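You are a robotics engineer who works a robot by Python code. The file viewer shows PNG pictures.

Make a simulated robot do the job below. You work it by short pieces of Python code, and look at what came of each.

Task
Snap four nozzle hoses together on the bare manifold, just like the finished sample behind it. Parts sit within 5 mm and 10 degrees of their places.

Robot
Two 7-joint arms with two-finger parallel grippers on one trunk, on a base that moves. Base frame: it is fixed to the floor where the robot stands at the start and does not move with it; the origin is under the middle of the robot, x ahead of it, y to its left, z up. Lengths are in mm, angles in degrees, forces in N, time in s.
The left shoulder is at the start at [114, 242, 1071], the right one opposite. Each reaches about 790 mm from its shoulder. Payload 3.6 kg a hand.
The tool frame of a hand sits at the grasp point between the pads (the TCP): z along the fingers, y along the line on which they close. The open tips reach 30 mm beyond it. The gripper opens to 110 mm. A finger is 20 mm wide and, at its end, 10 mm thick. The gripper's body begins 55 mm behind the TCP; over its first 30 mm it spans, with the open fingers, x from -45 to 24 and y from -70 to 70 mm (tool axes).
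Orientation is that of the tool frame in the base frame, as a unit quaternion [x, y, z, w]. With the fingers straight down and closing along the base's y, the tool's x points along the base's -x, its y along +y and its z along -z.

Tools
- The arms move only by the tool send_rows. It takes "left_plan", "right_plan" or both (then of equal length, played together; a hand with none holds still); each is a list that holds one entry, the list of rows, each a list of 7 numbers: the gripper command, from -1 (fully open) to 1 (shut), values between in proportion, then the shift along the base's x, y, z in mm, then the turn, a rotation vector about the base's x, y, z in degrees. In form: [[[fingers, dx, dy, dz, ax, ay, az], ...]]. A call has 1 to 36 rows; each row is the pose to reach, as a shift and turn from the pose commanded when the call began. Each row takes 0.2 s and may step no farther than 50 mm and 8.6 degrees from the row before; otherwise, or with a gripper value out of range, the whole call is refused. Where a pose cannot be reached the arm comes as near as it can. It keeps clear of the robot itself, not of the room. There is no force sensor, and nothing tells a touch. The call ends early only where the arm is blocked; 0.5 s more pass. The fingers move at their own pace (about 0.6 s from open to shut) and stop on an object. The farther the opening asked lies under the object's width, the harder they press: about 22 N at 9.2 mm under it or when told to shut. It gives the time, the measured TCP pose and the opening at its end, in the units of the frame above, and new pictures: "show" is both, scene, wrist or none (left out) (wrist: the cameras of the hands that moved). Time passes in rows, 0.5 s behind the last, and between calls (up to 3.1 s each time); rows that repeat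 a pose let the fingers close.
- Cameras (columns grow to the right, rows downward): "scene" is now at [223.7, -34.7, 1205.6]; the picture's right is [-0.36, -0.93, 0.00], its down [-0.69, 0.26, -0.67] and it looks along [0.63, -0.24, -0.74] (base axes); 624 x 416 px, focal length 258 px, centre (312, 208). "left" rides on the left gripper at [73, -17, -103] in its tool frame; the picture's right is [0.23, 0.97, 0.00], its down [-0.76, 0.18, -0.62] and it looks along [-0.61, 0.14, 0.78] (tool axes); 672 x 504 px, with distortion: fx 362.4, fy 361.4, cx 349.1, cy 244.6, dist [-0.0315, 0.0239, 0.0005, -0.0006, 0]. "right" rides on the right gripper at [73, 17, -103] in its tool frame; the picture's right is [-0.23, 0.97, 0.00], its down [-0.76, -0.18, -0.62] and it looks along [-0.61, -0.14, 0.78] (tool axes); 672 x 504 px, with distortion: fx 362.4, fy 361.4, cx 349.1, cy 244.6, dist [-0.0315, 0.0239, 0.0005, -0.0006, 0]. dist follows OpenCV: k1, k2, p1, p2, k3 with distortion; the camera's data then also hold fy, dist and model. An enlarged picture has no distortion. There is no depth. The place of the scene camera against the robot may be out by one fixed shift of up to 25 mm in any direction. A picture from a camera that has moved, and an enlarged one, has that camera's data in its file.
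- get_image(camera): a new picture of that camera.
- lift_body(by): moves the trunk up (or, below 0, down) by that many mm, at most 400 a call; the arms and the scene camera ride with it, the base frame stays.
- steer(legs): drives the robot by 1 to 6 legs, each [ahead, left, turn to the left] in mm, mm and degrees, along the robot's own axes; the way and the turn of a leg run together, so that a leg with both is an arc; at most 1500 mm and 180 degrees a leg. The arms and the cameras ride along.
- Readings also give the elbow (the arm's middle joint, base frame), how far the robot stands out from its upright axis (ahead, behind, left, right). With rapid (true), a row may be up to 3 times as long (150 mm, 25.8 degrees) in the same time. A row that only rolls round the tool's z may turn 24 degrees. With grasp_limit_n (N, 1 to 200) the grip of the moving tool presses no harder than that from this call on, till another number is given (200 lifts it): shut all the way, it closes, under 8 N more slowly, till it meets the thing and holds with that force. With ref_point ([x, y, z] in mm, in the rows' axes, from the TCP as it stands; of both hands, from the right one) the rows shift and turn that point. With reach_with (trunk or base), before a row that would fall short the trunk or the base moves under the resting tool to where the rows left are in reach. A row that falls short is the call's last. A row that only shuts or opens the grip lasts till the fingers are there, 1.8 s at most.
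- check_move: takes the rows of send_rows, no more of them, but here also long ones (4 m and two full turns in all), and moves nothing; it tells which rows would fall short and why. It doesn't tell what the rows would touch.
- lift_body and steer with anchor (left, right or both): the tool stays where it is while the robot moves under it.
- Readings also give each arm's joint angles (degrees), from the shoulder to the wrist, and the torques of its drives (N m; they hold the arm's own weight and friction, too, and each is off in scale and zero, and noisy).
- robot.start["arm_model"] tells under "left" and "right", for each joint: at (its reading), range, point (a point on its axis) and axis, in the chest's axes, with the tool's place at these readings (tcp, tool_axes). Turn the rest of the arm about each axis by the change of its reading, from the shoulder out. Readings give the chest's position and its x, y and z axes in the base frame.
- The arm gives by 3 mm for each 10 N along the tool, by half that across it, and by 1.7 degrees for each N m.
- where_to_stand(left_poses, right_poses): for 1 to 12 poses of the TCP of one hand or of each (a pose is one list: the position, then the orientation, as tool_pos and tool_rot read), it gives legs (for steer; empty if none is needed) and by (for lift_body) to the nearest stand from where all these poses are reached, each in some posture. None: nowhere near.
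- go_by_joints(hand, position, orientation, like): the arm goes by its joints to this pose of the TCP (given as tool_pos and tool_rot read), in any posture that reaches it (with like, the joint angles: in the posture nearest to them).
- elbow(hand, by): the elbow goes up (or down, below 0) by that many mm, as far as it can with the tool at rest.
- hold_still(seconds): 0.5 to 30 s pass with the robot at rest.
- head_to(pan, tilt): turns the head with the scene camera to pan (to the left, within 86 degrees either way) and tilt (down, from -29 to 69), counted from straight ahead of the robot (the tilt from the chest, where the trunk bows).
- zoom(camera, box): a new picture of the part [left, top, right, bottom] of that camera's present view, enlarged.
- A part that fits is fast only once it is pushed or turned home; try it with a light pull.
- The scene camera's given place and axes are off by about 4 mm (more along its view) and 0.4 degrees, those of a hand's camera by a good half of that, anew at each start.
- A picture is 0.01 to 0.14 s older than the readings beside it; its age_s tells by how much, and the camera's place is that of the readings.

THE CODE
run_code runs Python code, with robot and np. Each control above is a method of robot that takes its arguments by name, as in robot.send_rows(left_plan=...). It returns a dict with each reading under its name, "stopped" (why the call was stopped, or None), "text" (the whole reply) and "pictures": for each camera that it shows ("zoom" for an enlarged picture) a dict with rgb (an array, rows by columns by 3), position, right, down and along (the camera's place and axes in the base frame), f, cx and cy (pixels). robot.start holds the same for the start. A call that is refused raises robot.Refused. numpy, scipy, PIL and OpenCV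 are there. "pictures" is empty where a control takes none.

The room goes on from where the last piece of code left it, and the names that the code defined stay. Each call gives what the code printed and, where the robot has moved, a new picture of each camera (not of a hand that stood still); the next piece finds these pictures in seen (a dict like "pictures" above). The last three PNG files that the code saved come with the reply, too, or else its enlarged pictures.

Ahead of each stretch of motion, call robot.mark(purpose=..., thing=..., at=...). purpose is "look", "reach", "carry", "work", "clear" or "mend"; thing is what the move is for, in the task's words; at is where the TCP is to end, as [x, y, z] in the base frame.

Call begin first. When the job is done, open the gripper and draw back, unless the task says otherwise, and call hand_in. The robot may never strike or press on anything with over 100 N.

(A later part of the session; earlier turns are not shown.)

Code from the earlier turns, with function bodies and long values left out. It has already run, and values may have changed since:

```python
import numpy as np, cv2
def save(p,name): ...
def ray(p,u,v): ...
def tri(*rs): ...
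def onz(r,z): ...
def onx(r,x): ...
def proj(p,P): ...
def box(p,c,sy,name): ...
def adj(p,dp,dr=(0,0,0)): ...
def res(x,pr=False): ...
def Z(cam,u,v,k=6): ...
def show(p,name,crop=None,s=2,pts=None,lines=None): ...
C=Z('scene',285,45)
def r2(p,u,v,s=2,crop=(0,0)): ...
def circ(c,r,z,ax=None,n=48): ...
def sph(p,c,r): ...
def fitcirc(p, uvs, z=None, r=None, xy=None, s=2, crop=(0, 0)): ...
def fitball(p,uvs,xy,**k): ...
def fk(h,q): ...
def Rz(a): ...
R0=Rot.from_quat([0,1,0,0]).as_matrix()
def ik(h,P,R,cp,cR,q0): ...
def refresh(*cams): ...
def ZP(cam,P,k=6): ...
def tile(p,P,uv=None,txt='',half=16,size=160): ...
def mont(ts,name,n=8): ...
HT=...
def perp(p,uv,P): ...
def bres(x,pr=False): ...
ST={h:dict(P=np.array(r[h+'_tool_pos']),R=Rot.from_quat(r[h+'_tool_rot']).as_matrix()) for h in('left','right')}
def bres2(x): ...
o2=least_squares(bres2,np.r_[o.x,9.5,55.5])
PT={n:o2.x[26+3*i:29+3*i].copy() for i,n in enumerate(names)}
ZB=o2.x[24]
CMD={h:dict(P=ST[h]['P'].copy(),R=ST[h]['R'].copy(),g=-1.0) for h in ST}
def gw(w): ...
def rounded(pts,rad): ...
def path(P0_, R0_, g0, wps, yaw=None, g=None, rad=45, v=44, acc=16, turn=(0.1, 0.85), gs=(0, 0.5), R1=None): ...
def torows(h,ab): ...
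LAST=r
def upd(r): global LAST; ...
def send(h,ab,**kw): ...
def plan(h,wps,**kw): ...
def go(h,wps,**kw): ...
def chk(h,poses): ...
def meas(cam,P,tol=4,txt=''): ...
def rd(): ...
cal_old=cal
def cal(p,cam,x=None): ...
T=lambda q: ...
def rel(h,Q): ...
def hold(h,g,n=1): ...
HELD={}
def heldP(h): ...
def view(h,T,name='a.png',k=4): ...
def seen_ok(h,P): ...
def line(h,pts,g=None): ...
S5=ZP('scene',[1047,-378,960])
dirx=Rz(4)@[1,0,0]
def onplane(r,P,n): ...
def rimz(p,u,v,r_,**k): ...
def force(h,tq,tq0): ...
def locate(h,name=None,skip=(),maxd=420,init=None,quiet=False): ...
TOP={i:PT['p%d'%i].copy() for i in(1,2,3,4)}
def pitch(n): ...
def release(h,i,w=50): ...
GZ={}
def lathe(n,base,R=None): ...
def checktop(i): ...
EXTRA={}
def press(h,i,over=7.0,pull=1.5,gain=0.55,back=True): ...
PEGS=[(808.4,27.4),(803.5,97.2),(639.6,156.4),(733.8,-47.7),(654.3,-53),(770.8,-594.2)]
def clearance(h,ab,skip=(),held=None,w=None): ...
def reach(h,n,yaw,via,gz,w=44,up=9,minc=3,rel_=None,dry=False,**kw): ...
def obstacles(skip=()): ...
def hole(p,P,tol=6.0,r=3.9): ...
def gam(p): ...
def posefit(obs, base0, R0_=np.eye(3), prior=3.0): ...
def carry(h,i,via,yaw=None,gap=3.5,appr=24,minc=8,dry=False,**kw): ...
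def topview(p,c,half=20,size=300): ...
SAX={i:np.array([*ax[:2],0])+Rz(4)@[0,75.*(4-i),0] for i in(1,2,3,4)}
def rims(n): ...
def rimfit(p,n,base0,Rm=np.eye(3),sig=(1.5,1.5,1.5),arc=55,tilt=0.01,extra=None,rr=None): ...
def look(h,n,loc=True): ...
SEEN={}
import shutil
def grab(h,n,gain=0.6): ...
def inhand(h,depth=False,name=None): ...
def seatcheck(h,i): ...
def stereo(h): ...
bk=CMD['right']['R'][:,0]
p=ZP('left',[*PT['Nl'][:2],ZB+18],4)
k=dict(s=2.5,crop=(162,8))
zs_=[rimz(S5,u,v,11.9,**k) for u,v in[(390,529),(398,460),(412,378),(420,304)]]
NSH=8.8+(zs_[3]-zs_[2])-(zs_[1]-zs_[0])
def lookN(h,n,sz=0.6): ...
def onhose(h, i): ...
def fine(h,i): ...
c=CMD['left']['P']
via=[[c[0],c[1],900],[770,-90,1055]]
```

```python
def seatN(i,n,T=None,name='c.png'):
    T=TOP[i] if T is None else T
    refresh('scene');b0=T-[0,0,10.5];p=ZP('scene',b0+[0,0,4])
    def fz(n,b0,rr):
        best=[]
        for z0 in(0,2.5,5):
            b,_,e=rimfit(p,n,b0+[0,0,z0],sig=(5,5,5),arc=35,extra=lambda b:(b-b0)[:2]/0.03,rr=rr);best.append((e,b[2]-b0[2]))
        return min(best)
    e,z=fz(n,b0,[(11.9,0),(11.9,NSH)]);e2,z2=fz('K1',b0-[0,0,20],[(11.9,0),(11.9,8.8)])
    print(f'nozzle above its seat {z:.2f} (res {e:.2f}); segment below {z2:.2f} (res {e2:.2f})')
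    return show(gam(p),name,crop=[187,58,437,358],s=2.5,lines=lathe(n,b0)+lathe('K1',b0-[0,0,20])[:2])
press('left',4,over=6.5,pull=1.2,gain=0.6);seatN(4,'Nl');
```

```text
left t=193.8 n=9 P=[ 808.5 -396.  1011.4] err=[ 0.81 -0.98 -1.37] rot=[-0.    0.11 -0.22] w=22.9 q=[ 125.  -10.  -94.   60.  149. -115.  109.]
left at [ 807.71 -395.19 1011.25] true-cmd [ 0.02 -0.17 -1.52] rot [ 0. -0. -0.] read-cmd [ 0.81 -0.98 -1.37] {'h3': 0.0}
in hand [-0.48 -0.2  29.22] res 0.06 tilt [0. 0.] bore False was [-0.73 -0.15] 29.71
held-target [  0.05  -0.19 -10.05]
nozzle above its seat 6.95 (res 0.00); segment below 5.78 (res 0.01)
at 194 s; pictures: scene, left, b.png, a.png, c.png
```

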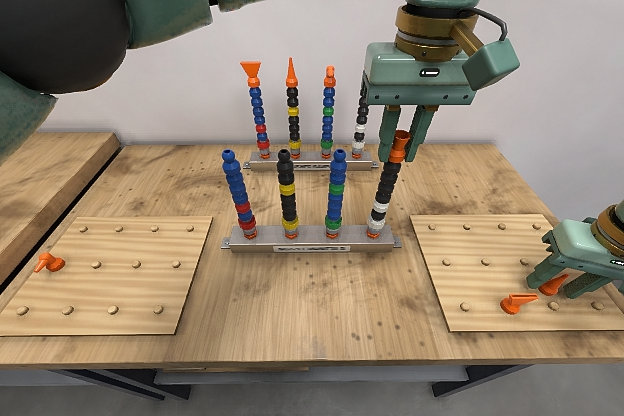

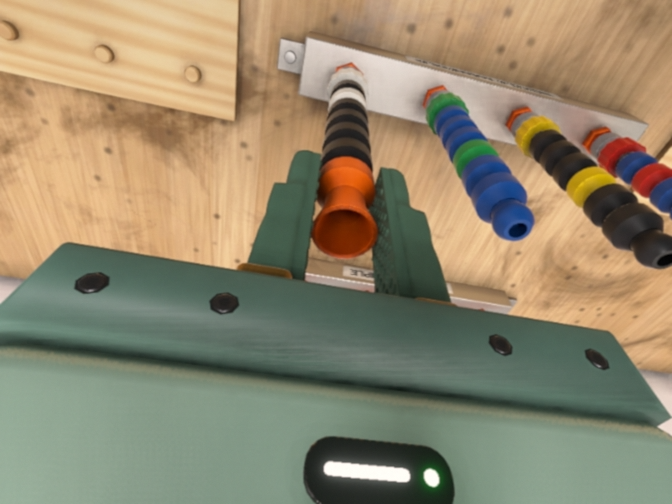

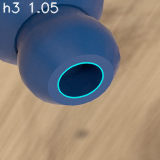

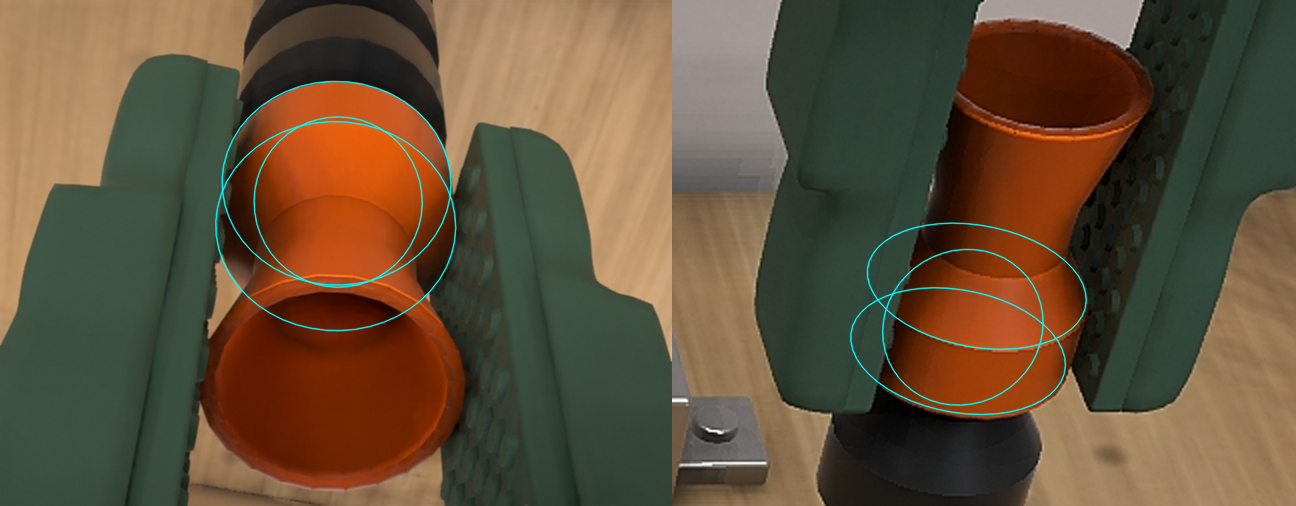

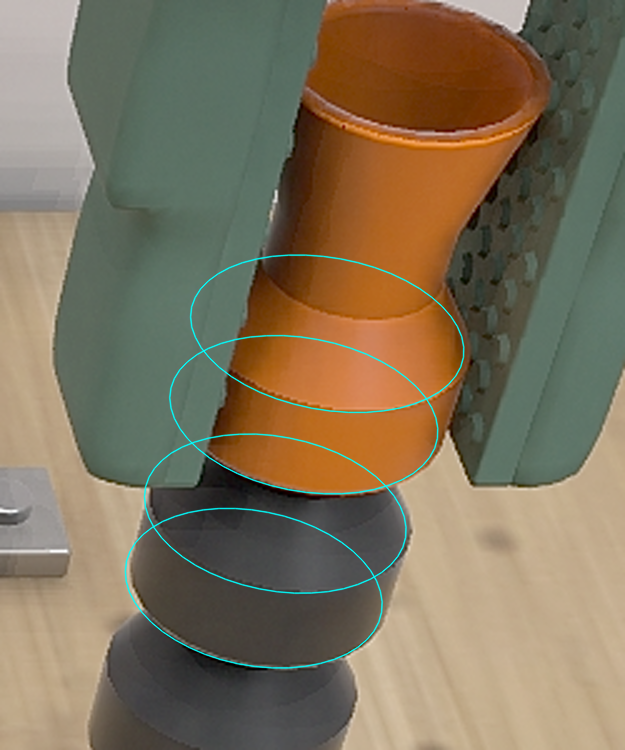

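```python
def seatN(i,n,T=None,name='c.png'):
    T=TOP[i] if T is None else T
    refresh('scene');b0=T-[0,0,10.5];p=ZP('scene',b0+[0,0,4])
    def fz(n,b0,rr):
        b,_,e=rimfit(p,n,b0,sig=(5,5,5),arc=35,extra=lambda b:(b-b0)[:2]/0.03,rr=rr);return e,b[2]-b0[2]
    e,z=fz(n,b0,[(11.9,0),(11.9,NSH)]);e2,z2=fz('K1',b0-[0,0,20],[(11.9,0),(11.9,8.8)])
    print(f'nozzle above its seat {z:.2f} (res {e:.2f}); segment below {z2:.2f} (res {e2:.2f})')
    return show(gam(p),name,crop=[187,58,437,358],s=2.5,lines=lathe(n,b0)+lathe('K1',b0-[0,0,20])[:2])
BALL={i:TOP[i].copy() for i in TOP}
def nozzle_done(i,n):
    TOP[i]=BALL[i]+[0,0,HT[n]-10.5]
    t=np.linspace(0,2*np.pi,12,endpoint=False);r_=20 if n=='Nf' else 12
    EXTRA[i]=np.array([[TOP[i][0]+r_*np.cos(a),TOP[i][1]+r_*np.sin(a),z] for a in t for z in np.linspace(BALL[i][2]-10,TOP[i][2],8)])
    if n=='N9':EXTRA[i]=np.r_[EXTRA[i],[TOP[i]+[-x,y,z] for x in(15,22,30) for y in(-5,3) for z in(-2,-12)]]
release('left',4,w=46);nozzle_done(4,'Nl')
c=CMD['left']['P'];bk=CMD['left']['R'][:,0]
via=[c+bk*66+[0,0,24],[725,-110,1015]]
PT['N9'][:2]=[719.2,162.2]
reach('left','N9',4,via,31.8,w=44,zt=910,minc=6,rad=35,gs=(0.3,0.6),dry=True)
reach('left','N9',4,via,31.8,w=44,zt=910,minc=6,rad=35,gs=(0.3,0.6))
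seatN(4,'Nl',BALL[4]);p=ZP('left',[*PT['N9'][:2],ZB+18],3);show(gam(p),'b.png',s=2)
```

```text
left t=194.3 n=1 P=[ 807.7 -394.7 1011.7] err=[ 0.01  0.32 -1.07] rot=[-0.11 -0.   -0.22] w=45.9 q=[ 126.  -10.  -94.   60.  149. -115.  109.]
clearance [('N9', 10.0), (4, 10.7), (3, 31.3), (1, 43.5)]
every row is in reach
clearance [('N9', 10.0), (4, 10.7), (3, 31.3), (1, 43.5)]
left t=198.6 n=20 P=[717.5 163.6 828.6] err=[-2.    0.9   1.74] rot=[ 0.1   0.35 -0.33] w=43.9 q=[103.  81. -97. 104. 117. -98.  54.]
left at [718.35 162.9  828.53] true-cmd [-1.15  0.2   1.67] rot [0. 0. 0.] read-cmd [-2.    0.9   1.74] {}
part in tool [-0.8  -0.76 40.87] by rims [-1.11 -2.05 40.42] res 0.05
nozzle above its seat -0.11 (res 0.10); segment below 0.00 (res 0.18)
at 199 s; pictures: scene, left, a.png, c.png, b.png
```

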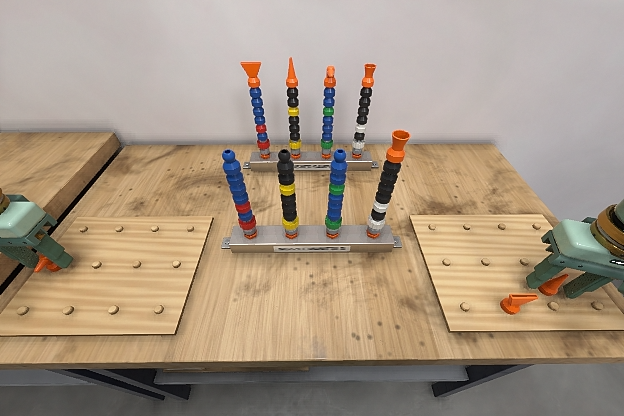

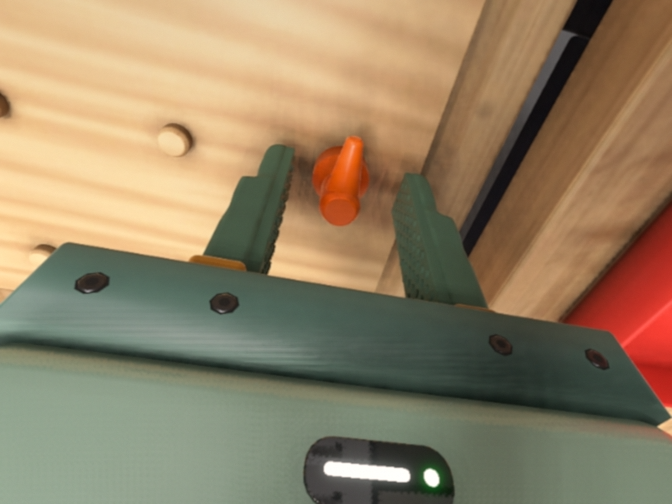

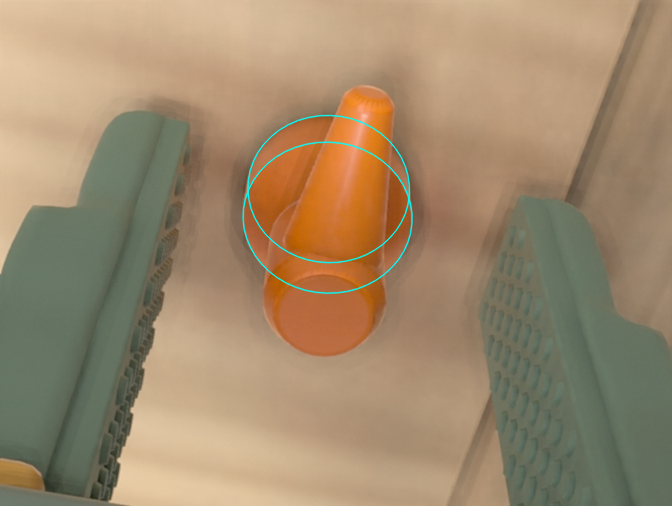

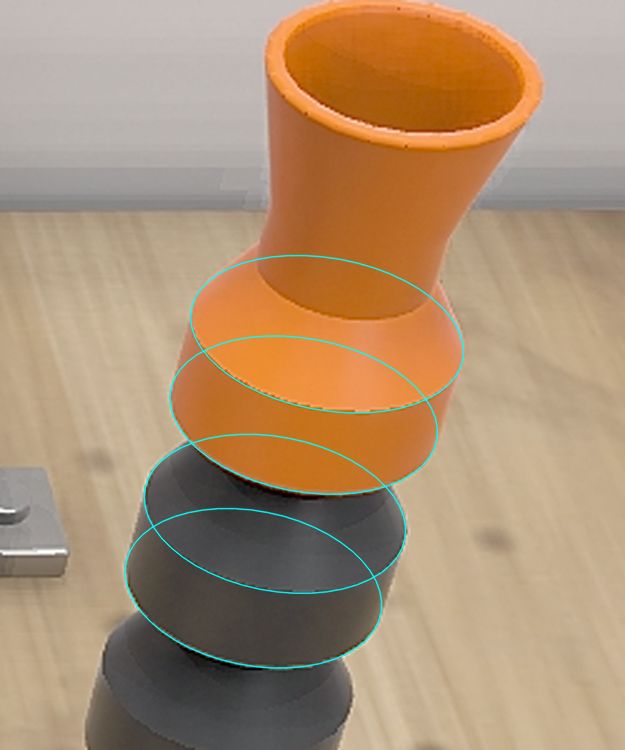

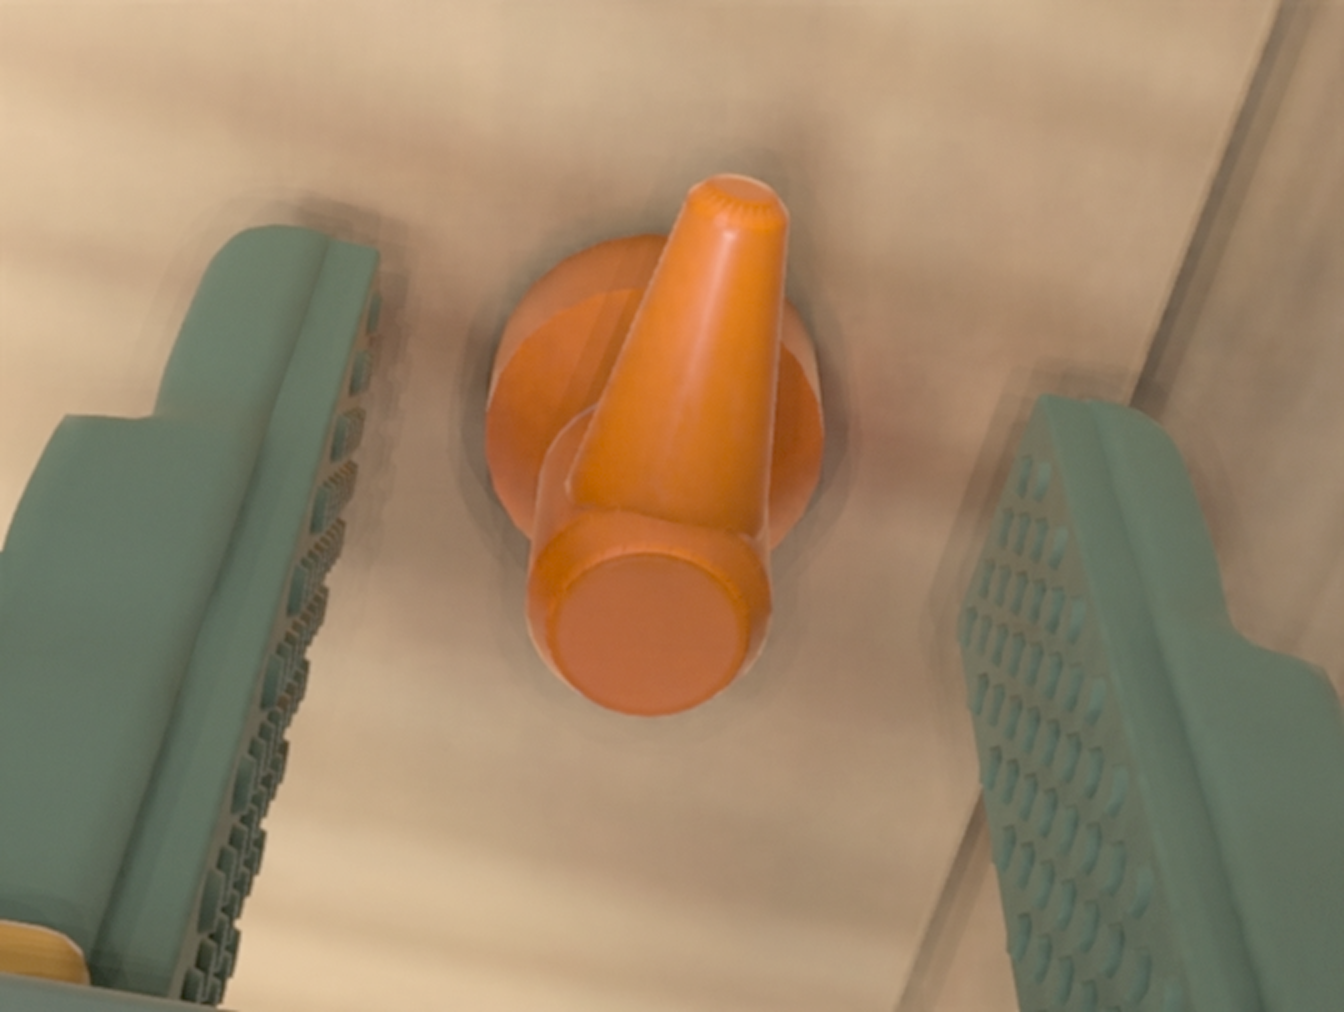

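```python
pN9=p
S7=ZP('scene',SAX[3]+[-10,0,1005]);show(S7,'a.png',crop=[232,128,392,288],s=5)
S8=ZP('scene',SAX[1]+[0,0,1010]);show(S8,'b.png',crop=[212,108,412,308],s=4)
C_=cal_old({**C,'position':np.array([223.7,-34.7,1205.6]),'right':robot.start['pictures']['scene']['right'],'down':robot.start['pictures']['scene']['down'],'along':robot.start['pictures']['scene']['along']},'scene',o2.x[18:24])
show(C_,'c.png',crop=[350,50,450,150],s=8)
```

```text
at 199 s; pictures: a.png, b.png, c.png
```

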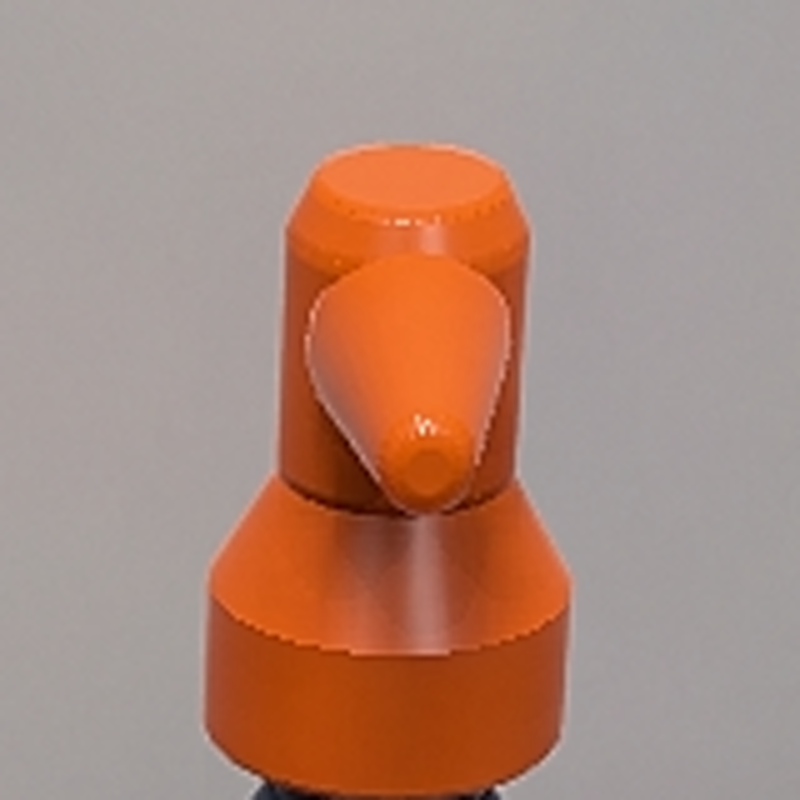

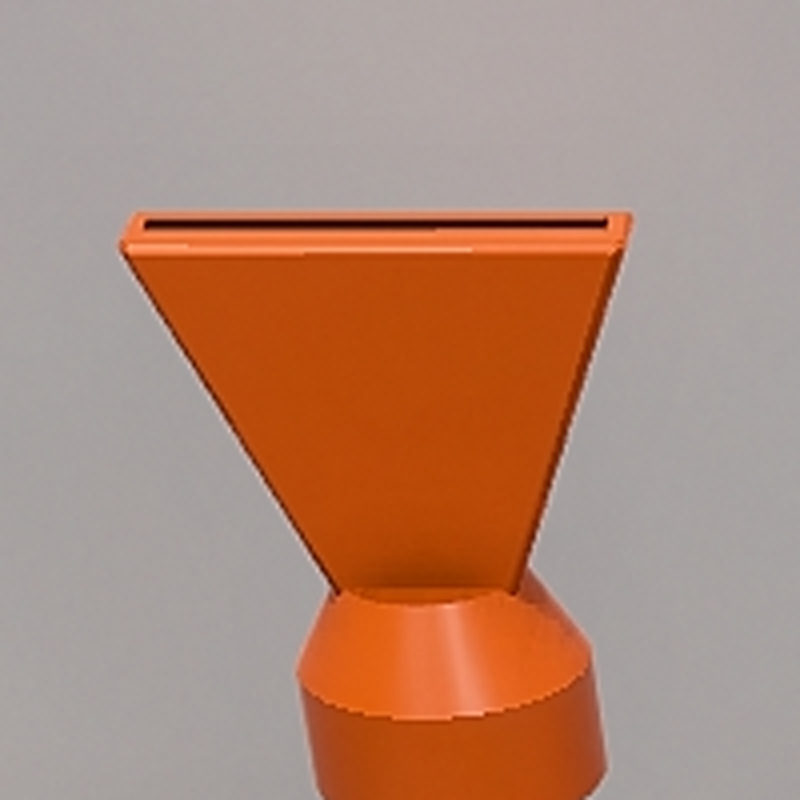

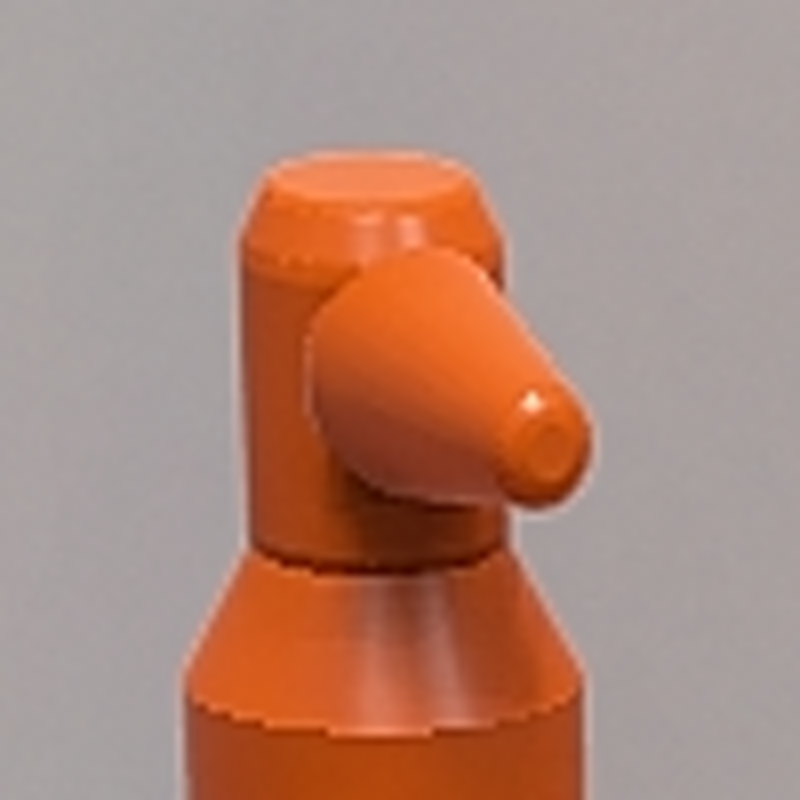

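```python
k1=dict(s=5,crop=(232,128));k2=dict(s=8,crop=(350,50))
top,e=tri(r2(S7,410,180,**k1),r2(C_,368,178,**k2));tip,e2=tri(r2(S7,428,470,**k1),r2(C_,550,445,**k2));print(top,e[0],tip,e2[0],tip-top,'heading',np.degrees(np.arctan2(*(top-tip)[[1,0]])))
hz=top[2]-981.3;sz=tip[2]-981.3;print(hz,sz)
t_=onz(r2(pN9,650,633),ZB+hz);s_=onz(r2(pN9,738,190),ZB+sz);print(t_,s_,np.linalg.norm((t_-s_)[:2]),'heading',np.degrees(np.arctan2(*(t_-s_)[[1,0]])),rel('left',t_))
k=dict(s=4,crop=(212,108));o_,d_=r2(S8,375,223,**k);mid=onplane((o_,d_),SAX[1],dirx);a_=onz(r2(S8,143,224,**k),mid[2]);b_=onz(r2(S8,608,222,**k),mid[2]);print(mid,a_,b_,'fan heading',np.degrees(np.arctan2(b_[0]-a_[0],a_[1]-b_[1])))
print('manifold',np.degrees(np.arctan2(*((PT['p4']-PT['p1'])[:2]*[1,-1]))))
```

```text
[1043.75 -303.89 1014.23] [0.03 0.03 0.09] [1017.83 -305.69 1006.51] [0.05 0.06 0.14] [-25.92  -1.8   -7.72] heading 3.967276680802944
32.92912801094417 25.21210734468309
[719.74 161.13 820.59] [694.02 158.83 812.87] 25.825168578844703 heading 5.115024630757083 [-1.27 -1.86  7.94]
[1031.76 -154.52 1023.02] [1030.35 -136.61 1023.02] [1033.18 -172.53 1023.02] fan heading 4.508739587005734
manifold 3.989331340196646
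at 199 s; pictures: none, as the robot has not moved
```

```python
HT['N9']=33
SEEN['left']=np.array([t_[0],t_[1],ZB])
_inhand=inhand
def inhand(h,depth=False,name=None):
    if HELD[h]['n']!='N9':return _inhand(h,depth,name)
    H=HELD[h];refresh(h);b0=heldP(h);Rm=ST[h]['R']@R0;p=ZP(h,b0+[0,0,16],3)
    uv,sc_=hole({**p,'rgb':p['rgb']},b0+[0,0,33],tol=0.3) if False else (None,0)
    b,tl,e=rimfit(p,'N9',b0,Rm,sig=(1.2,1.2,0.3),arc=60,extra=lambda b:[rel(h,b)[1]/0.15]);q=rel(h,b)
    print('in hand',q,'res',round(e,2),'was',H['xy'],round(H['zb'],2));H['xy']=q[:2];H['zb']=q[2]
    if name:show(gam(p),name,s=1.5,lines=lathe('N9',b,Rm)+[circ(b,5.3,33,Rm)])
grab('left','N9');inhand('left',name='c.png');c=CMD['left']['P']
via=[[c[0],c[1],900],[770,-70,1056]]
carry('left',3,via,appr=26,dry=True);carry('left',3,via,appr=26);fine('left',3)
```

```text
clearance [('peg2', 66.5), ('peg1', 69.7), ('peg0', 105.9), ('peg3', 153.3)]
left t=200.0 n=3 P=[720.  162.  817.8] err=[-0.34  0.36  0.01] rot=[ 0.11  0.   -0.33] w=23.1 q=[102.  80. -97. 104. 115. -95.  53.]
in hand [-0.8  -0.02 31.77] res 0.04 was [0. 0.] 31.8
in hand [-0.85 -0.03 31.79] res 0.04 was [-0.8  -0.02] 31.77
clearance [(2, 31.9), (1, 32.5), (4, 34.9), ('Nf', 308.0)]
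every row is in reach
clearance [(2, 31.9), (1, 32.5), (4, 34.9), ('Nf', 308.0)]
left t=204.2 n=19 P=[ 803.7 -319.3 1027.4] err=[ 0.89  1.   -0.28] rot=[ 0.11  0.   -0.22] w=23.1 q=[ 130.    4.  -96.   76.  151. -113.  108.]
left at [ 803.51 -320.65 1027.9 ] true-cmd [ 0.7  -0.35  0.21] rot [ 0.02 -0.   -0.09] read-cmd [ 0.89  1.   -0.28] {'h1': 0.06, 'h2': 0.06}
in hand [-0.74  0.04 31.74] res 0.07 was [-0.85 -0.03] 31.79
held-target [ 1.28 -0.08  4.06]
hose rims seen - map [-0.3  -0.36  1.44] res 0.1
in hand [-0.66  0.06 31.68] res 0.07 was [-0.74  0.04] 31.74
stereo in hand [ 0.75 -0.29 28.95] res 0.12 was [-0.66  0.06] 31.68
held-target [ 0.11 -0.14  5.41]
at 204 s; pictures: scene, left, c.png, b.png, a.png
```

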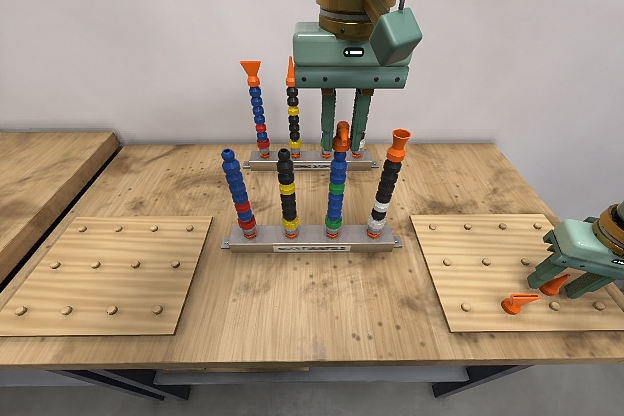

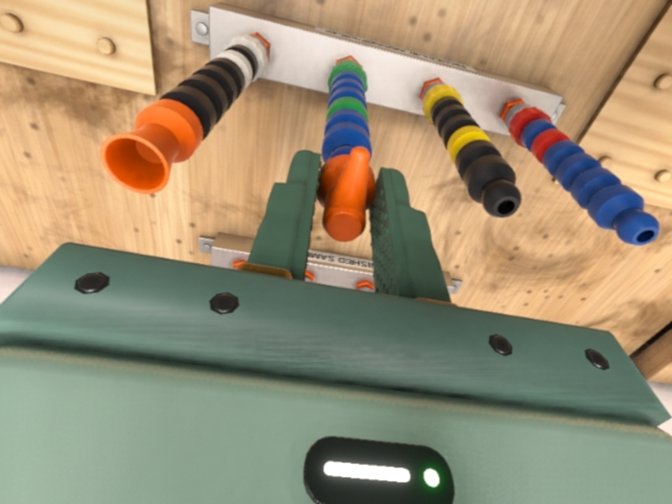

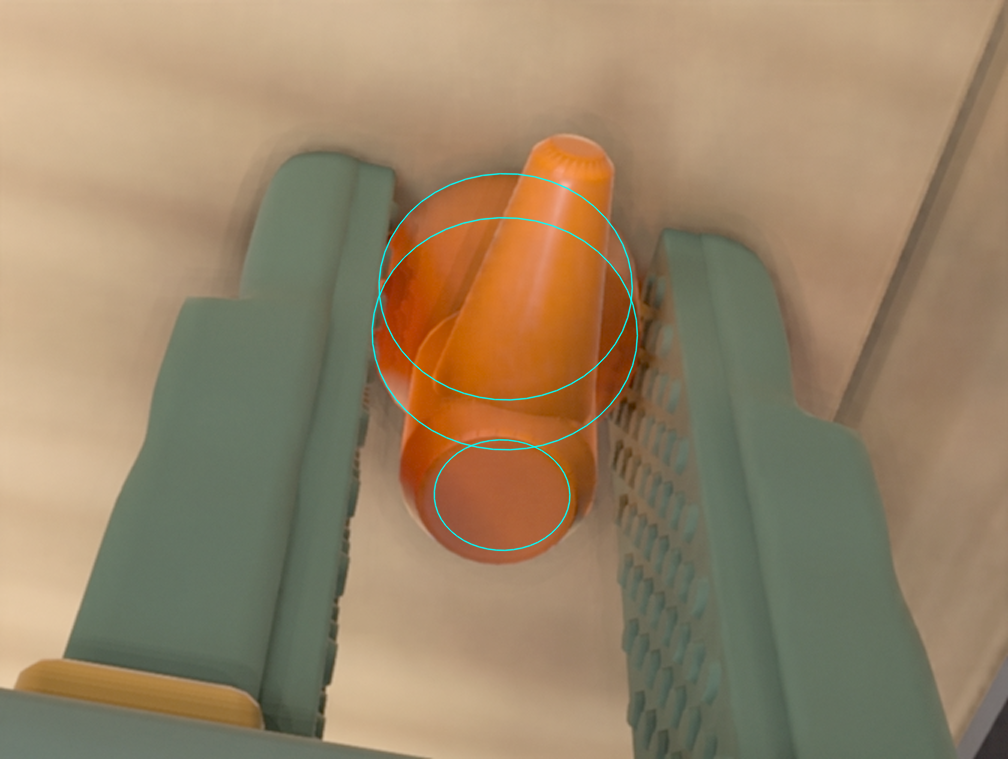

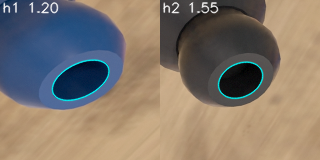

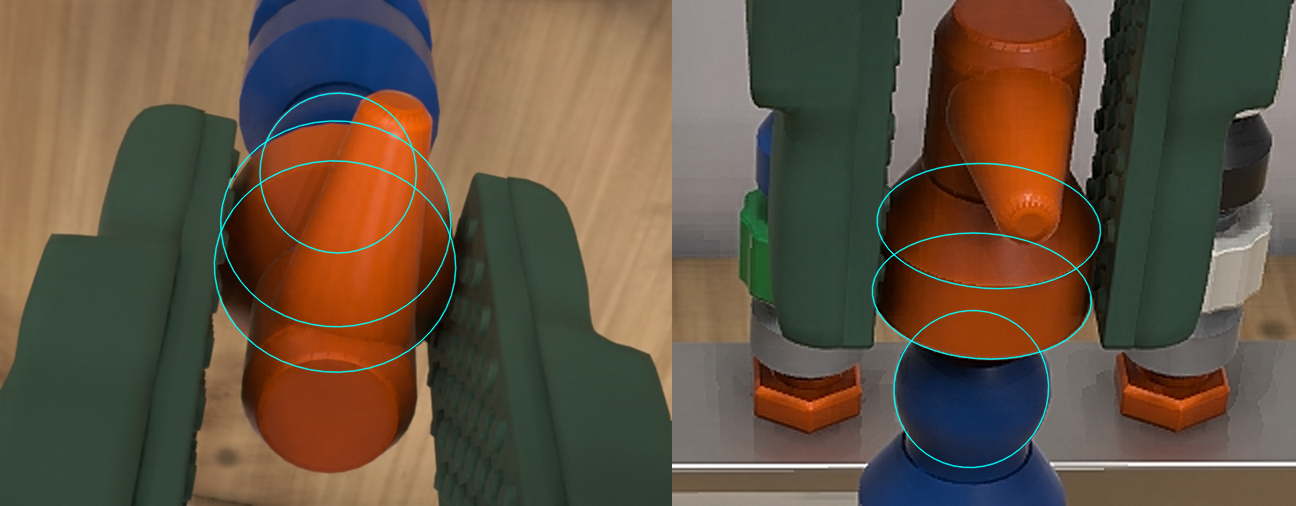

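```python
locate('left',skip=('h3',),init=[803.5,-320.65,1027.9]);HELD['left'].update(xy=np.array([-0.7,0.]),zb=31.7)
q=stereo('left');HELD['left'].update(xy=q[:2],zb=q[2]);print(heldP('left')-TOP[3]);assert np.abs(heldP('left')-TOP[3]-[0,0,5]).max()<1.5
press('left',3,over=6.5,pull=1.2,gain=0.6);seatN(3,'N9');
```

```text
left at [ 803.55 -320.63 1027.82] true-cmd [ 0.73 -0.33  0.14] rot [ 0.03  0.   -0.08] read-cmd [ 0.89  1.   -0.28] {'h1': 0.06, 'h2': 0.06}
stereo in hand [-0.23 -0.12 30.81] res 0.16 was [-0.7  0. ] 31.7
[ 0.82 -0.24  4.92]
left t=206.2 n=9 P=[ 802.9 -320.  1013. ] err=[ 0.58  0.15 -0.36] rot=[ 0.   -0.11 -0.33] w=22.8 q=[ 128.    4.  -96.   78.  149. -110.  108.]
left at [ 802.39 -320.48 1012.05] true-cmd [ 0.06 -0.32 -1.31] rot [-0.    0.    0.01] read-cmd [ 0.58  0.15 -0.36] {'h2': 0.01}
in hand [-0.35 -0.03 30.72] res 0.1 was [-0.23 -0.12] 30.81
held-target [ -0.23  -0.02 -10.77]
nozzle above its seat -0.64 (res 0.11); segment below -0.52 (res 0.17)
at 206 s; pictures: scene, left, b.png, a.png, c.png
```

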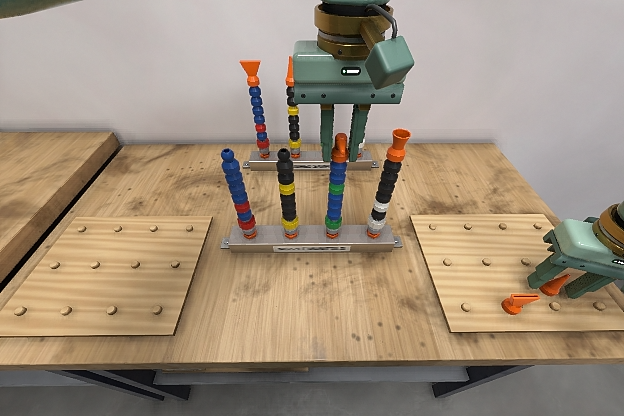

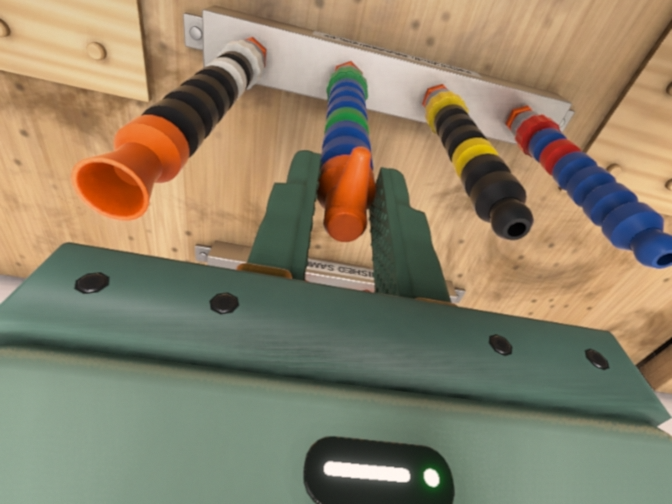

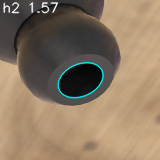

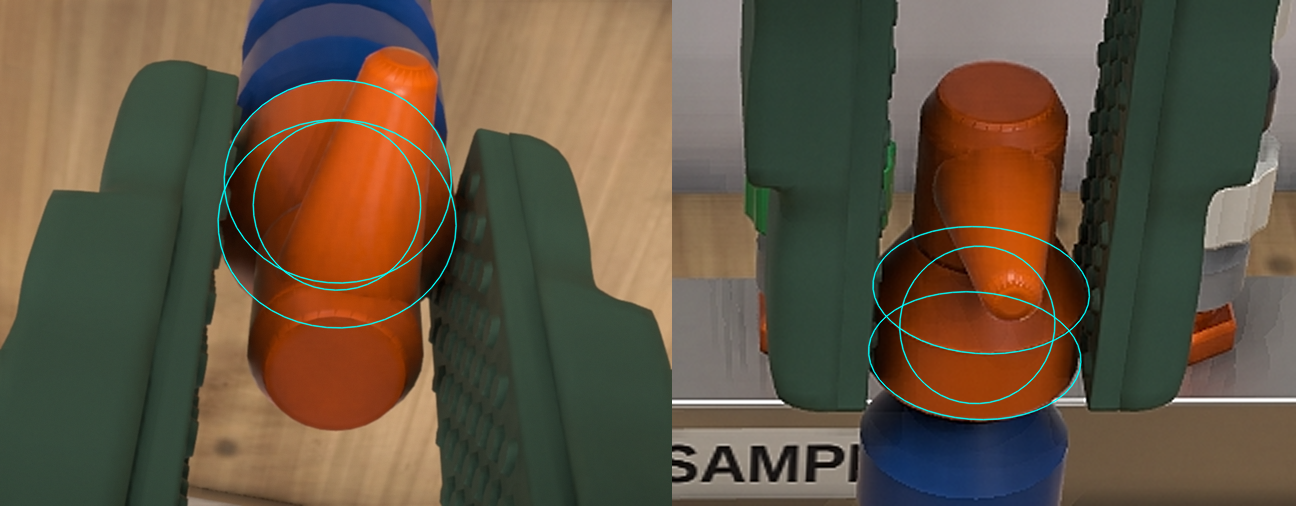

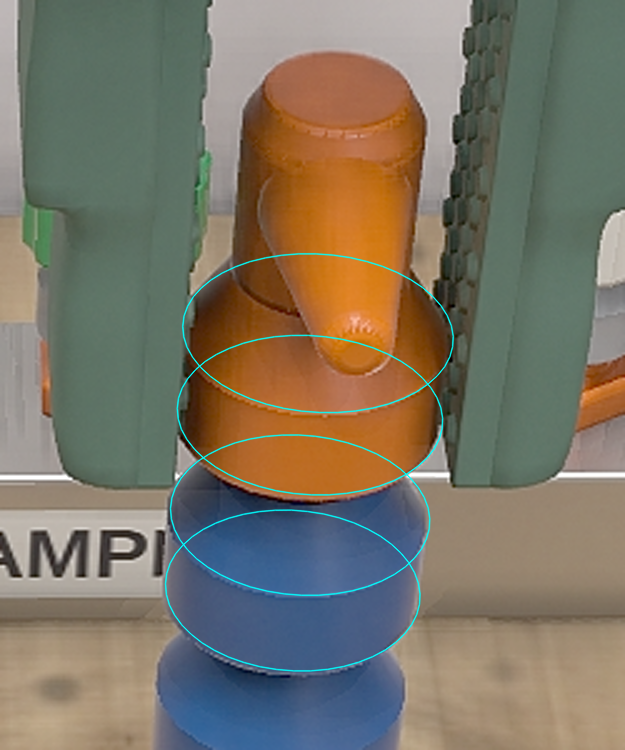

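```python
release('left',3,w=48);nozzle_done(3,'N9')
c=CMD['left']['P'];park=[690,70,1050]
robot.mark(purpose='clear',thing='angled nozzle',at=park)
ab=plan('left',[[c[0]-10,c[1],1072],park],rad=35,acc=11,g=gw(70),gs=(0.3,0.8));assert clearance('left',ab)>6
send('left',ab);seatN(3,'N9',BALL[3]);checktop(1);checktop(2)
chk('right',[((727,-675,900),-14),((745,-450,1075),-14),((798,-246,1075),-14),((798,-246,1005),-14)])
for y in(-86,-70):chk('right',[((727,-675,900),-14),((692,-600,900),y),((692,-600,819),y),((692,-600,900),y),((735,-450,1050),y),((735,-175,1055),y),((792,-171,1055),y),((792,-171,1005),y)])
```

```text
left t=207.4 n=1 P=[ 802.3 -319.4 1013.9] err=[-0.02  0.75  0.54] rot=[ 0.    0.   -0.22] w=48.1 q=[ 128.    4.  -96.   78.  149. -111.  108.]
clearance [(3, 9.8), (4, 21.8), (2, 30.8), (1, 47.2)]
left t=210.6 n=14 P=[ 690.2   70.1 1050.1] err=[0.2 0.1 0.1] rot=[-0.34 -0.24 -0.22] w=70.2 q=[ 145.   73. -102.  113.  165. -139.   96.]
nozzle above its seat -0.16 (res 0.11); segment below -0.05 (res 0.16)
top 1 seen-expected [-0.08 -0.15  0.  ] 1.14
top 2 seen-expected [-0.01 -0.09  0.  ] 1.53
every row is in reach
every row is in reach
every row is in reach
at 211 s; pictures: scene, left, c.png
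```

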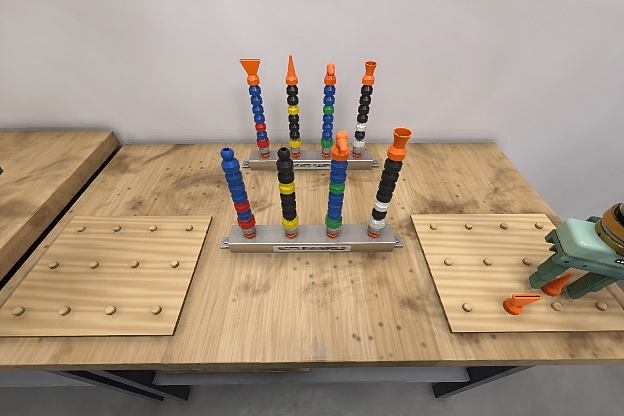

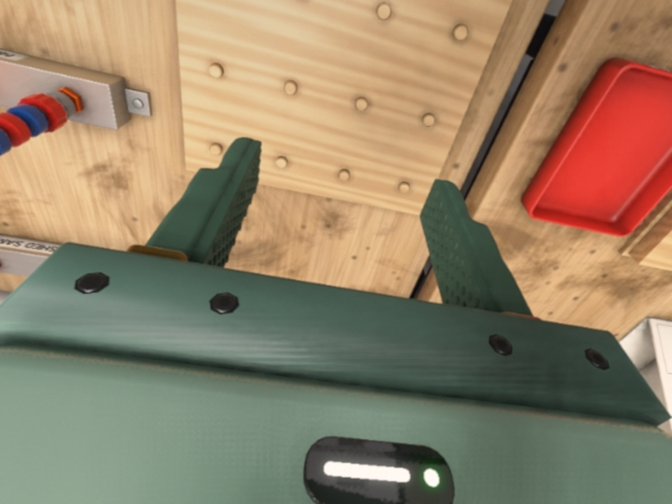

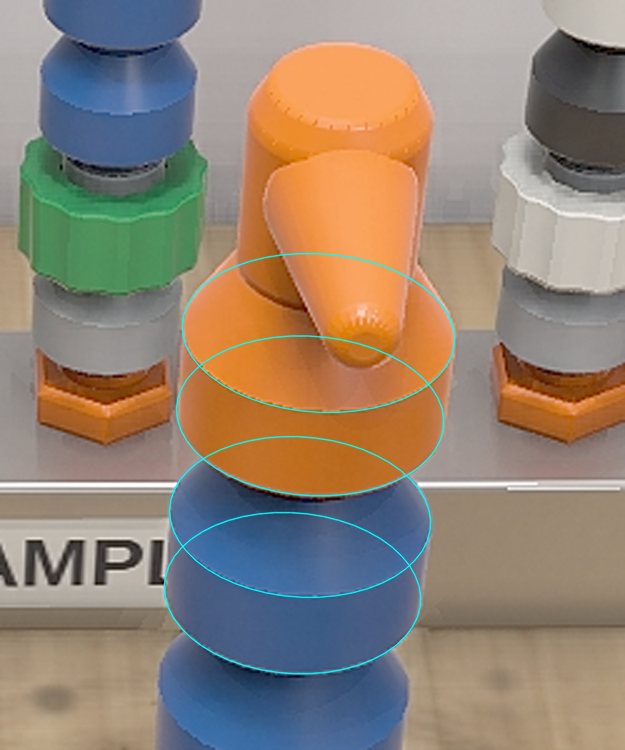

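```python
lookN('right','Np');GZ['right']=31.4;grab('right','Np');c=CMD['right']['P']
via=[[c[0],c[1],905],[738,-450,1055],[745,-255,1058]]
carry('right',2,via,appr=28,dry=True);carry('right',2,via,appr=28)
q=stereo('right');H=HELD['right']
if abs(q[2]-H['zb'])<3.5:H.update(xy=q[:2],zb=q[2])
view('right',TOP[2]);print(LAST['right_elbow'])
```

```text
right at [ 725.85 -675.25  827.93] true-cmd [-0.85 -1.05  0.87] rot [0. 0. 0.] read-cmd [-1.7  -1.1   0.84] {}
part in tool [-0.81  0.25 40.27] by rims [-2.71 -1.66 40.27] 0.03 free z [-2.98 -1.74 40.84] 0.04
clearance [('peg6', 19.7), ('Nf', 28.7), ('peg5', 50.5), (4, 207.3)]
right t=212.1 n=3 P=[ 726.4 -677.5  818.9] err=[-1.64 -1.94  0.71] rot=[-0.    0.    0.11] w=22.1 q=[  96.   82.  -91.  122. -127.   98. -151.]
in hand [-0.15 -0.11 30.27] res 0.06 tilt [0. 0.] bore False was [0. 0.] 31.4
clearance [('peg6', 8.4), (3, 21.3), ('Nf', 35.4), (4, 41.9)]
every row is in reach
clearance [('peg6', 8.4), (3, 21.3), ('Nf', 35.4), (4, 41.9)]
right t=216.3 n=18 P=[ 798.2 -245.6 1024. ] err=[-0.01  0.   -0.9 ] rot=[-0.    0.    0.11] w=22.0 q=[ 122.    1.  -83.   74. -122.  127. -133.]
right at [ 797.82 -246.3  1024.66] true-cmd [-0.39 -0.69 -0.23] rot [-0.01  0.    0.01] read-cmd [-0.01  0.   -0.9 ] {'h1': 0.01}
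in hand [ 0.37  0.04 29.02] res 0.06 tilt [0. 0.] bore False was [-0.15 -0.11] 30.27
held-target [-0.37 -0.42  3.61]
stereo in hand [-1.11 -0.3  31.68] res 0.1 was [0.37 0.04] 29.02
held-target [ 0.99 -1.12  0.96]
[711.8, -515.4, 1151.5]
at 216 s; pictures: scene, right, b.png, a.png
```

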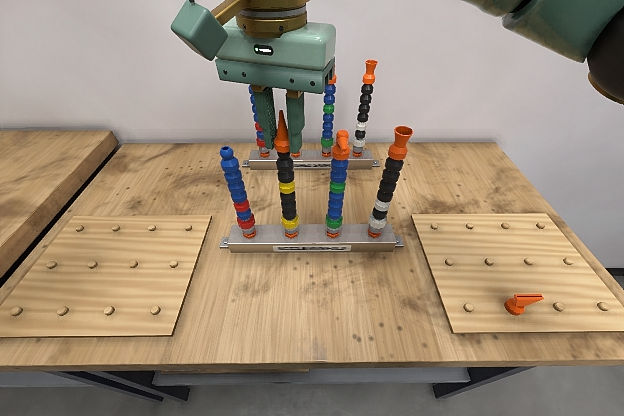

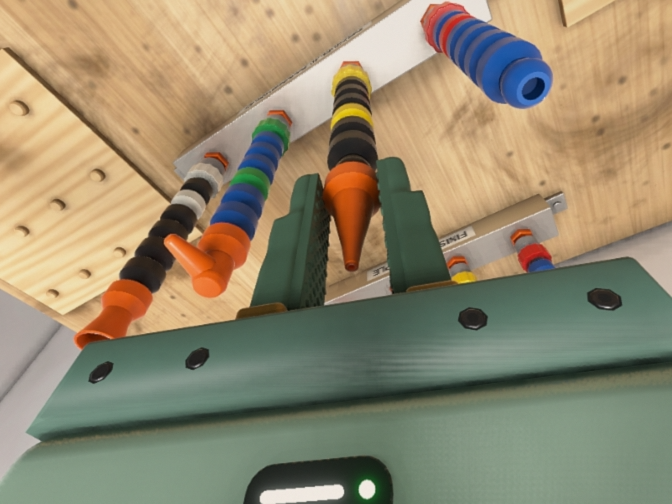

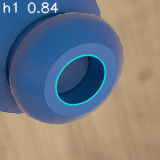

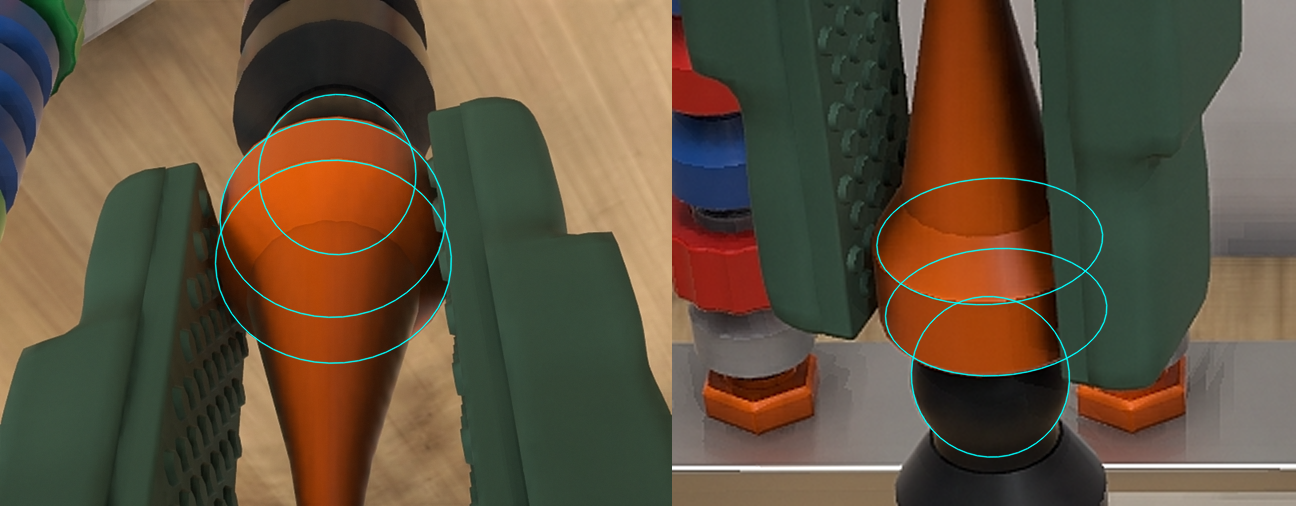

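```python
HELD['right'].update(xy=np.array([-0.95,-0.1]),zb=31.4)
press('right',2,over=6.8,pull=1.2,gain=0.55);seatN(2,'Np');
```

```text
right t=218.4 n=9 P=[ 798.2 -245.9 1011.3] err=[ 0.48 -0.78 -2.96] rot=[0.03 0.23 0.22] w=21.9 q=[ 119.    1.  -82.   74. -124.  127. -132.]
right at [ 797.31 -245.99 1012.84] true-cmd [-0.41 -0.87 -1.43] rot [-0.   -0.   -0.01] read-cmd [ 0.48 -0.78 -2.96] {'h1': 0.01}
in hand [ 0.08  0.05 29.59] res 0.07 tilt [0. 0.] bore False was [-0.95 -0.1 ] 31.4
held-target [-0.58 -0.17 -8.78]
nozzle above its seat 0.16 (res 0.11); segment below 0.27 (res 0.15)
at 218 s; pictures: scene, right, b.png, a.png, c.png
```

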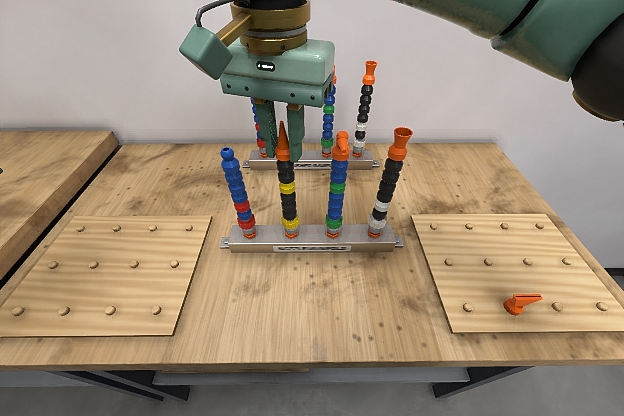

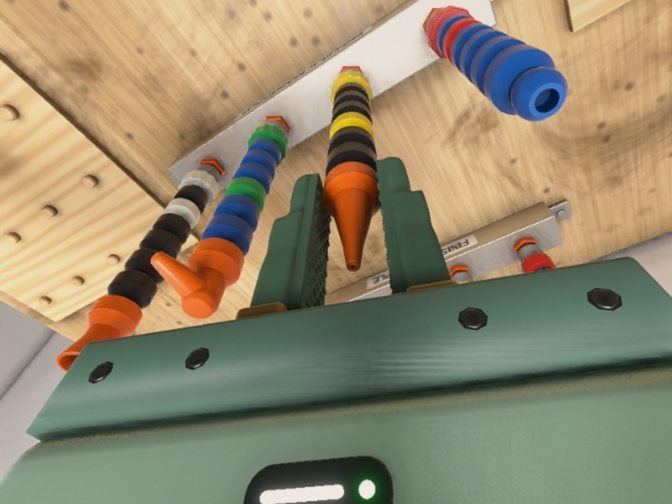

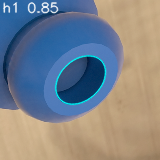

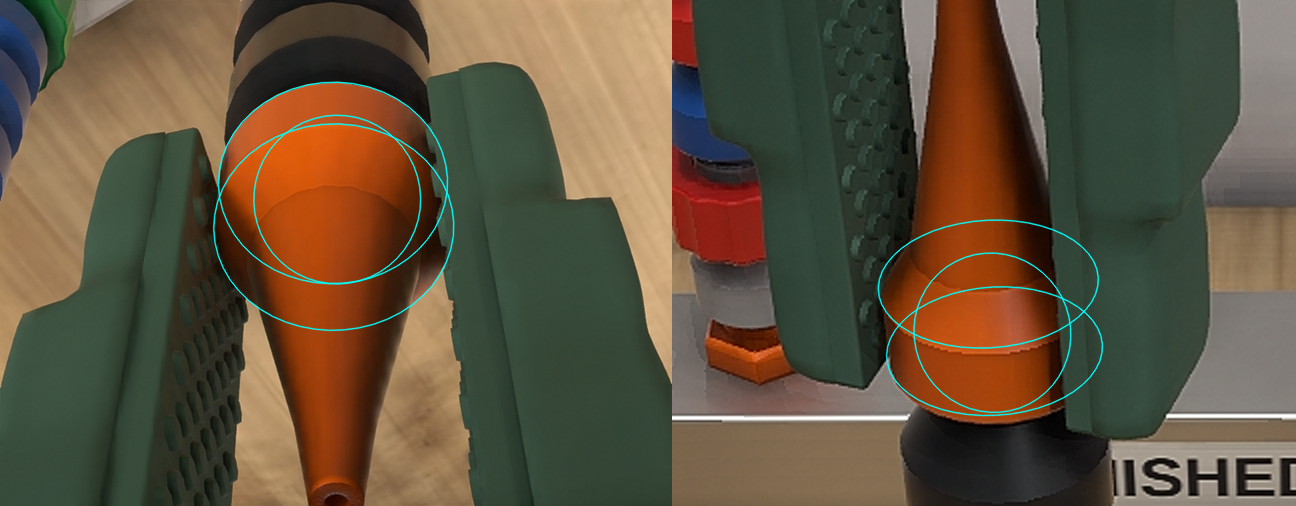

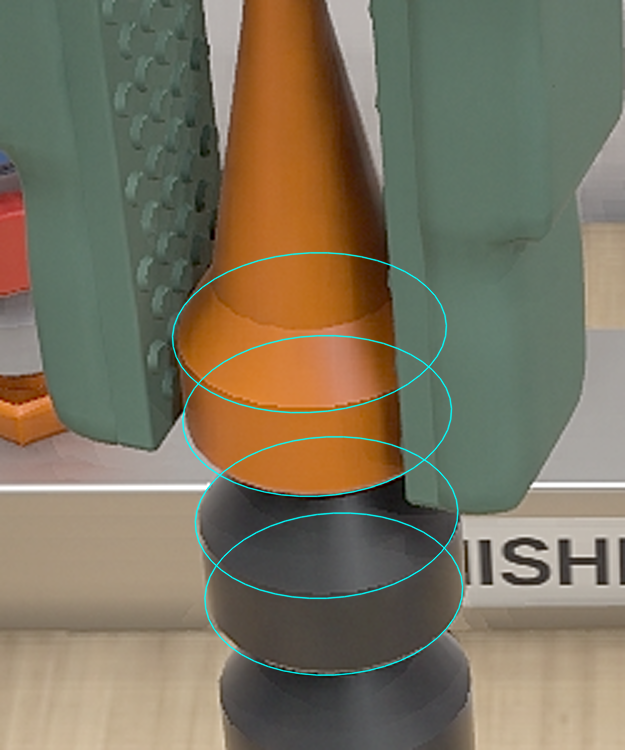

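```python
release('right',2,w=48);nozzle_done(2,'Np')
c=CMD['right']['P'];bk=CMD['right']['R'][:,0]
via=[c+bk*72+[0,0,36],[708,-480,1010]]
kw=dict(w=44,zt=915,minc=6,rad=35,gs=(0.3,0.6),turn=(0.25,0.85))
reach('right','Nf',-86,via,31.5,dry=True,**kw)
reach('right','Nf',-86,via,31.5,**kw)
seatN(2,'Np',BALL[2]);lookN('right','Nf')
```

```text
right t=219.0 n=1 P=[ 798.1 -246.5 1014. ] err=[ 0.38 -1.38 -0.26] rot=[ 0.1  -0.13  0.22] w=48.1 q=[ 119.    2.  -82.   75. -124.  127. -132.]
clearance [('Nf', 2.0), (2, 12.0), (3, 20.8), (1, 28.5)]
Traceback (most recent call last):
  File "code100", line 5, in <module>
    reach('right','Nf',-86,via,31.5,dry=True,**kw)
    ~~~~~^^^^^^^^^^^^^^^^^^^^^^^^^^^^^^^^^^^^^^^^^
  File "code39", line 22, in reach
    assert clearance(h,ab)>minc
           ^^^^^^^^^^^^^^^^^^^^
AssertionError
at 219 s; pictures: scene, right
```

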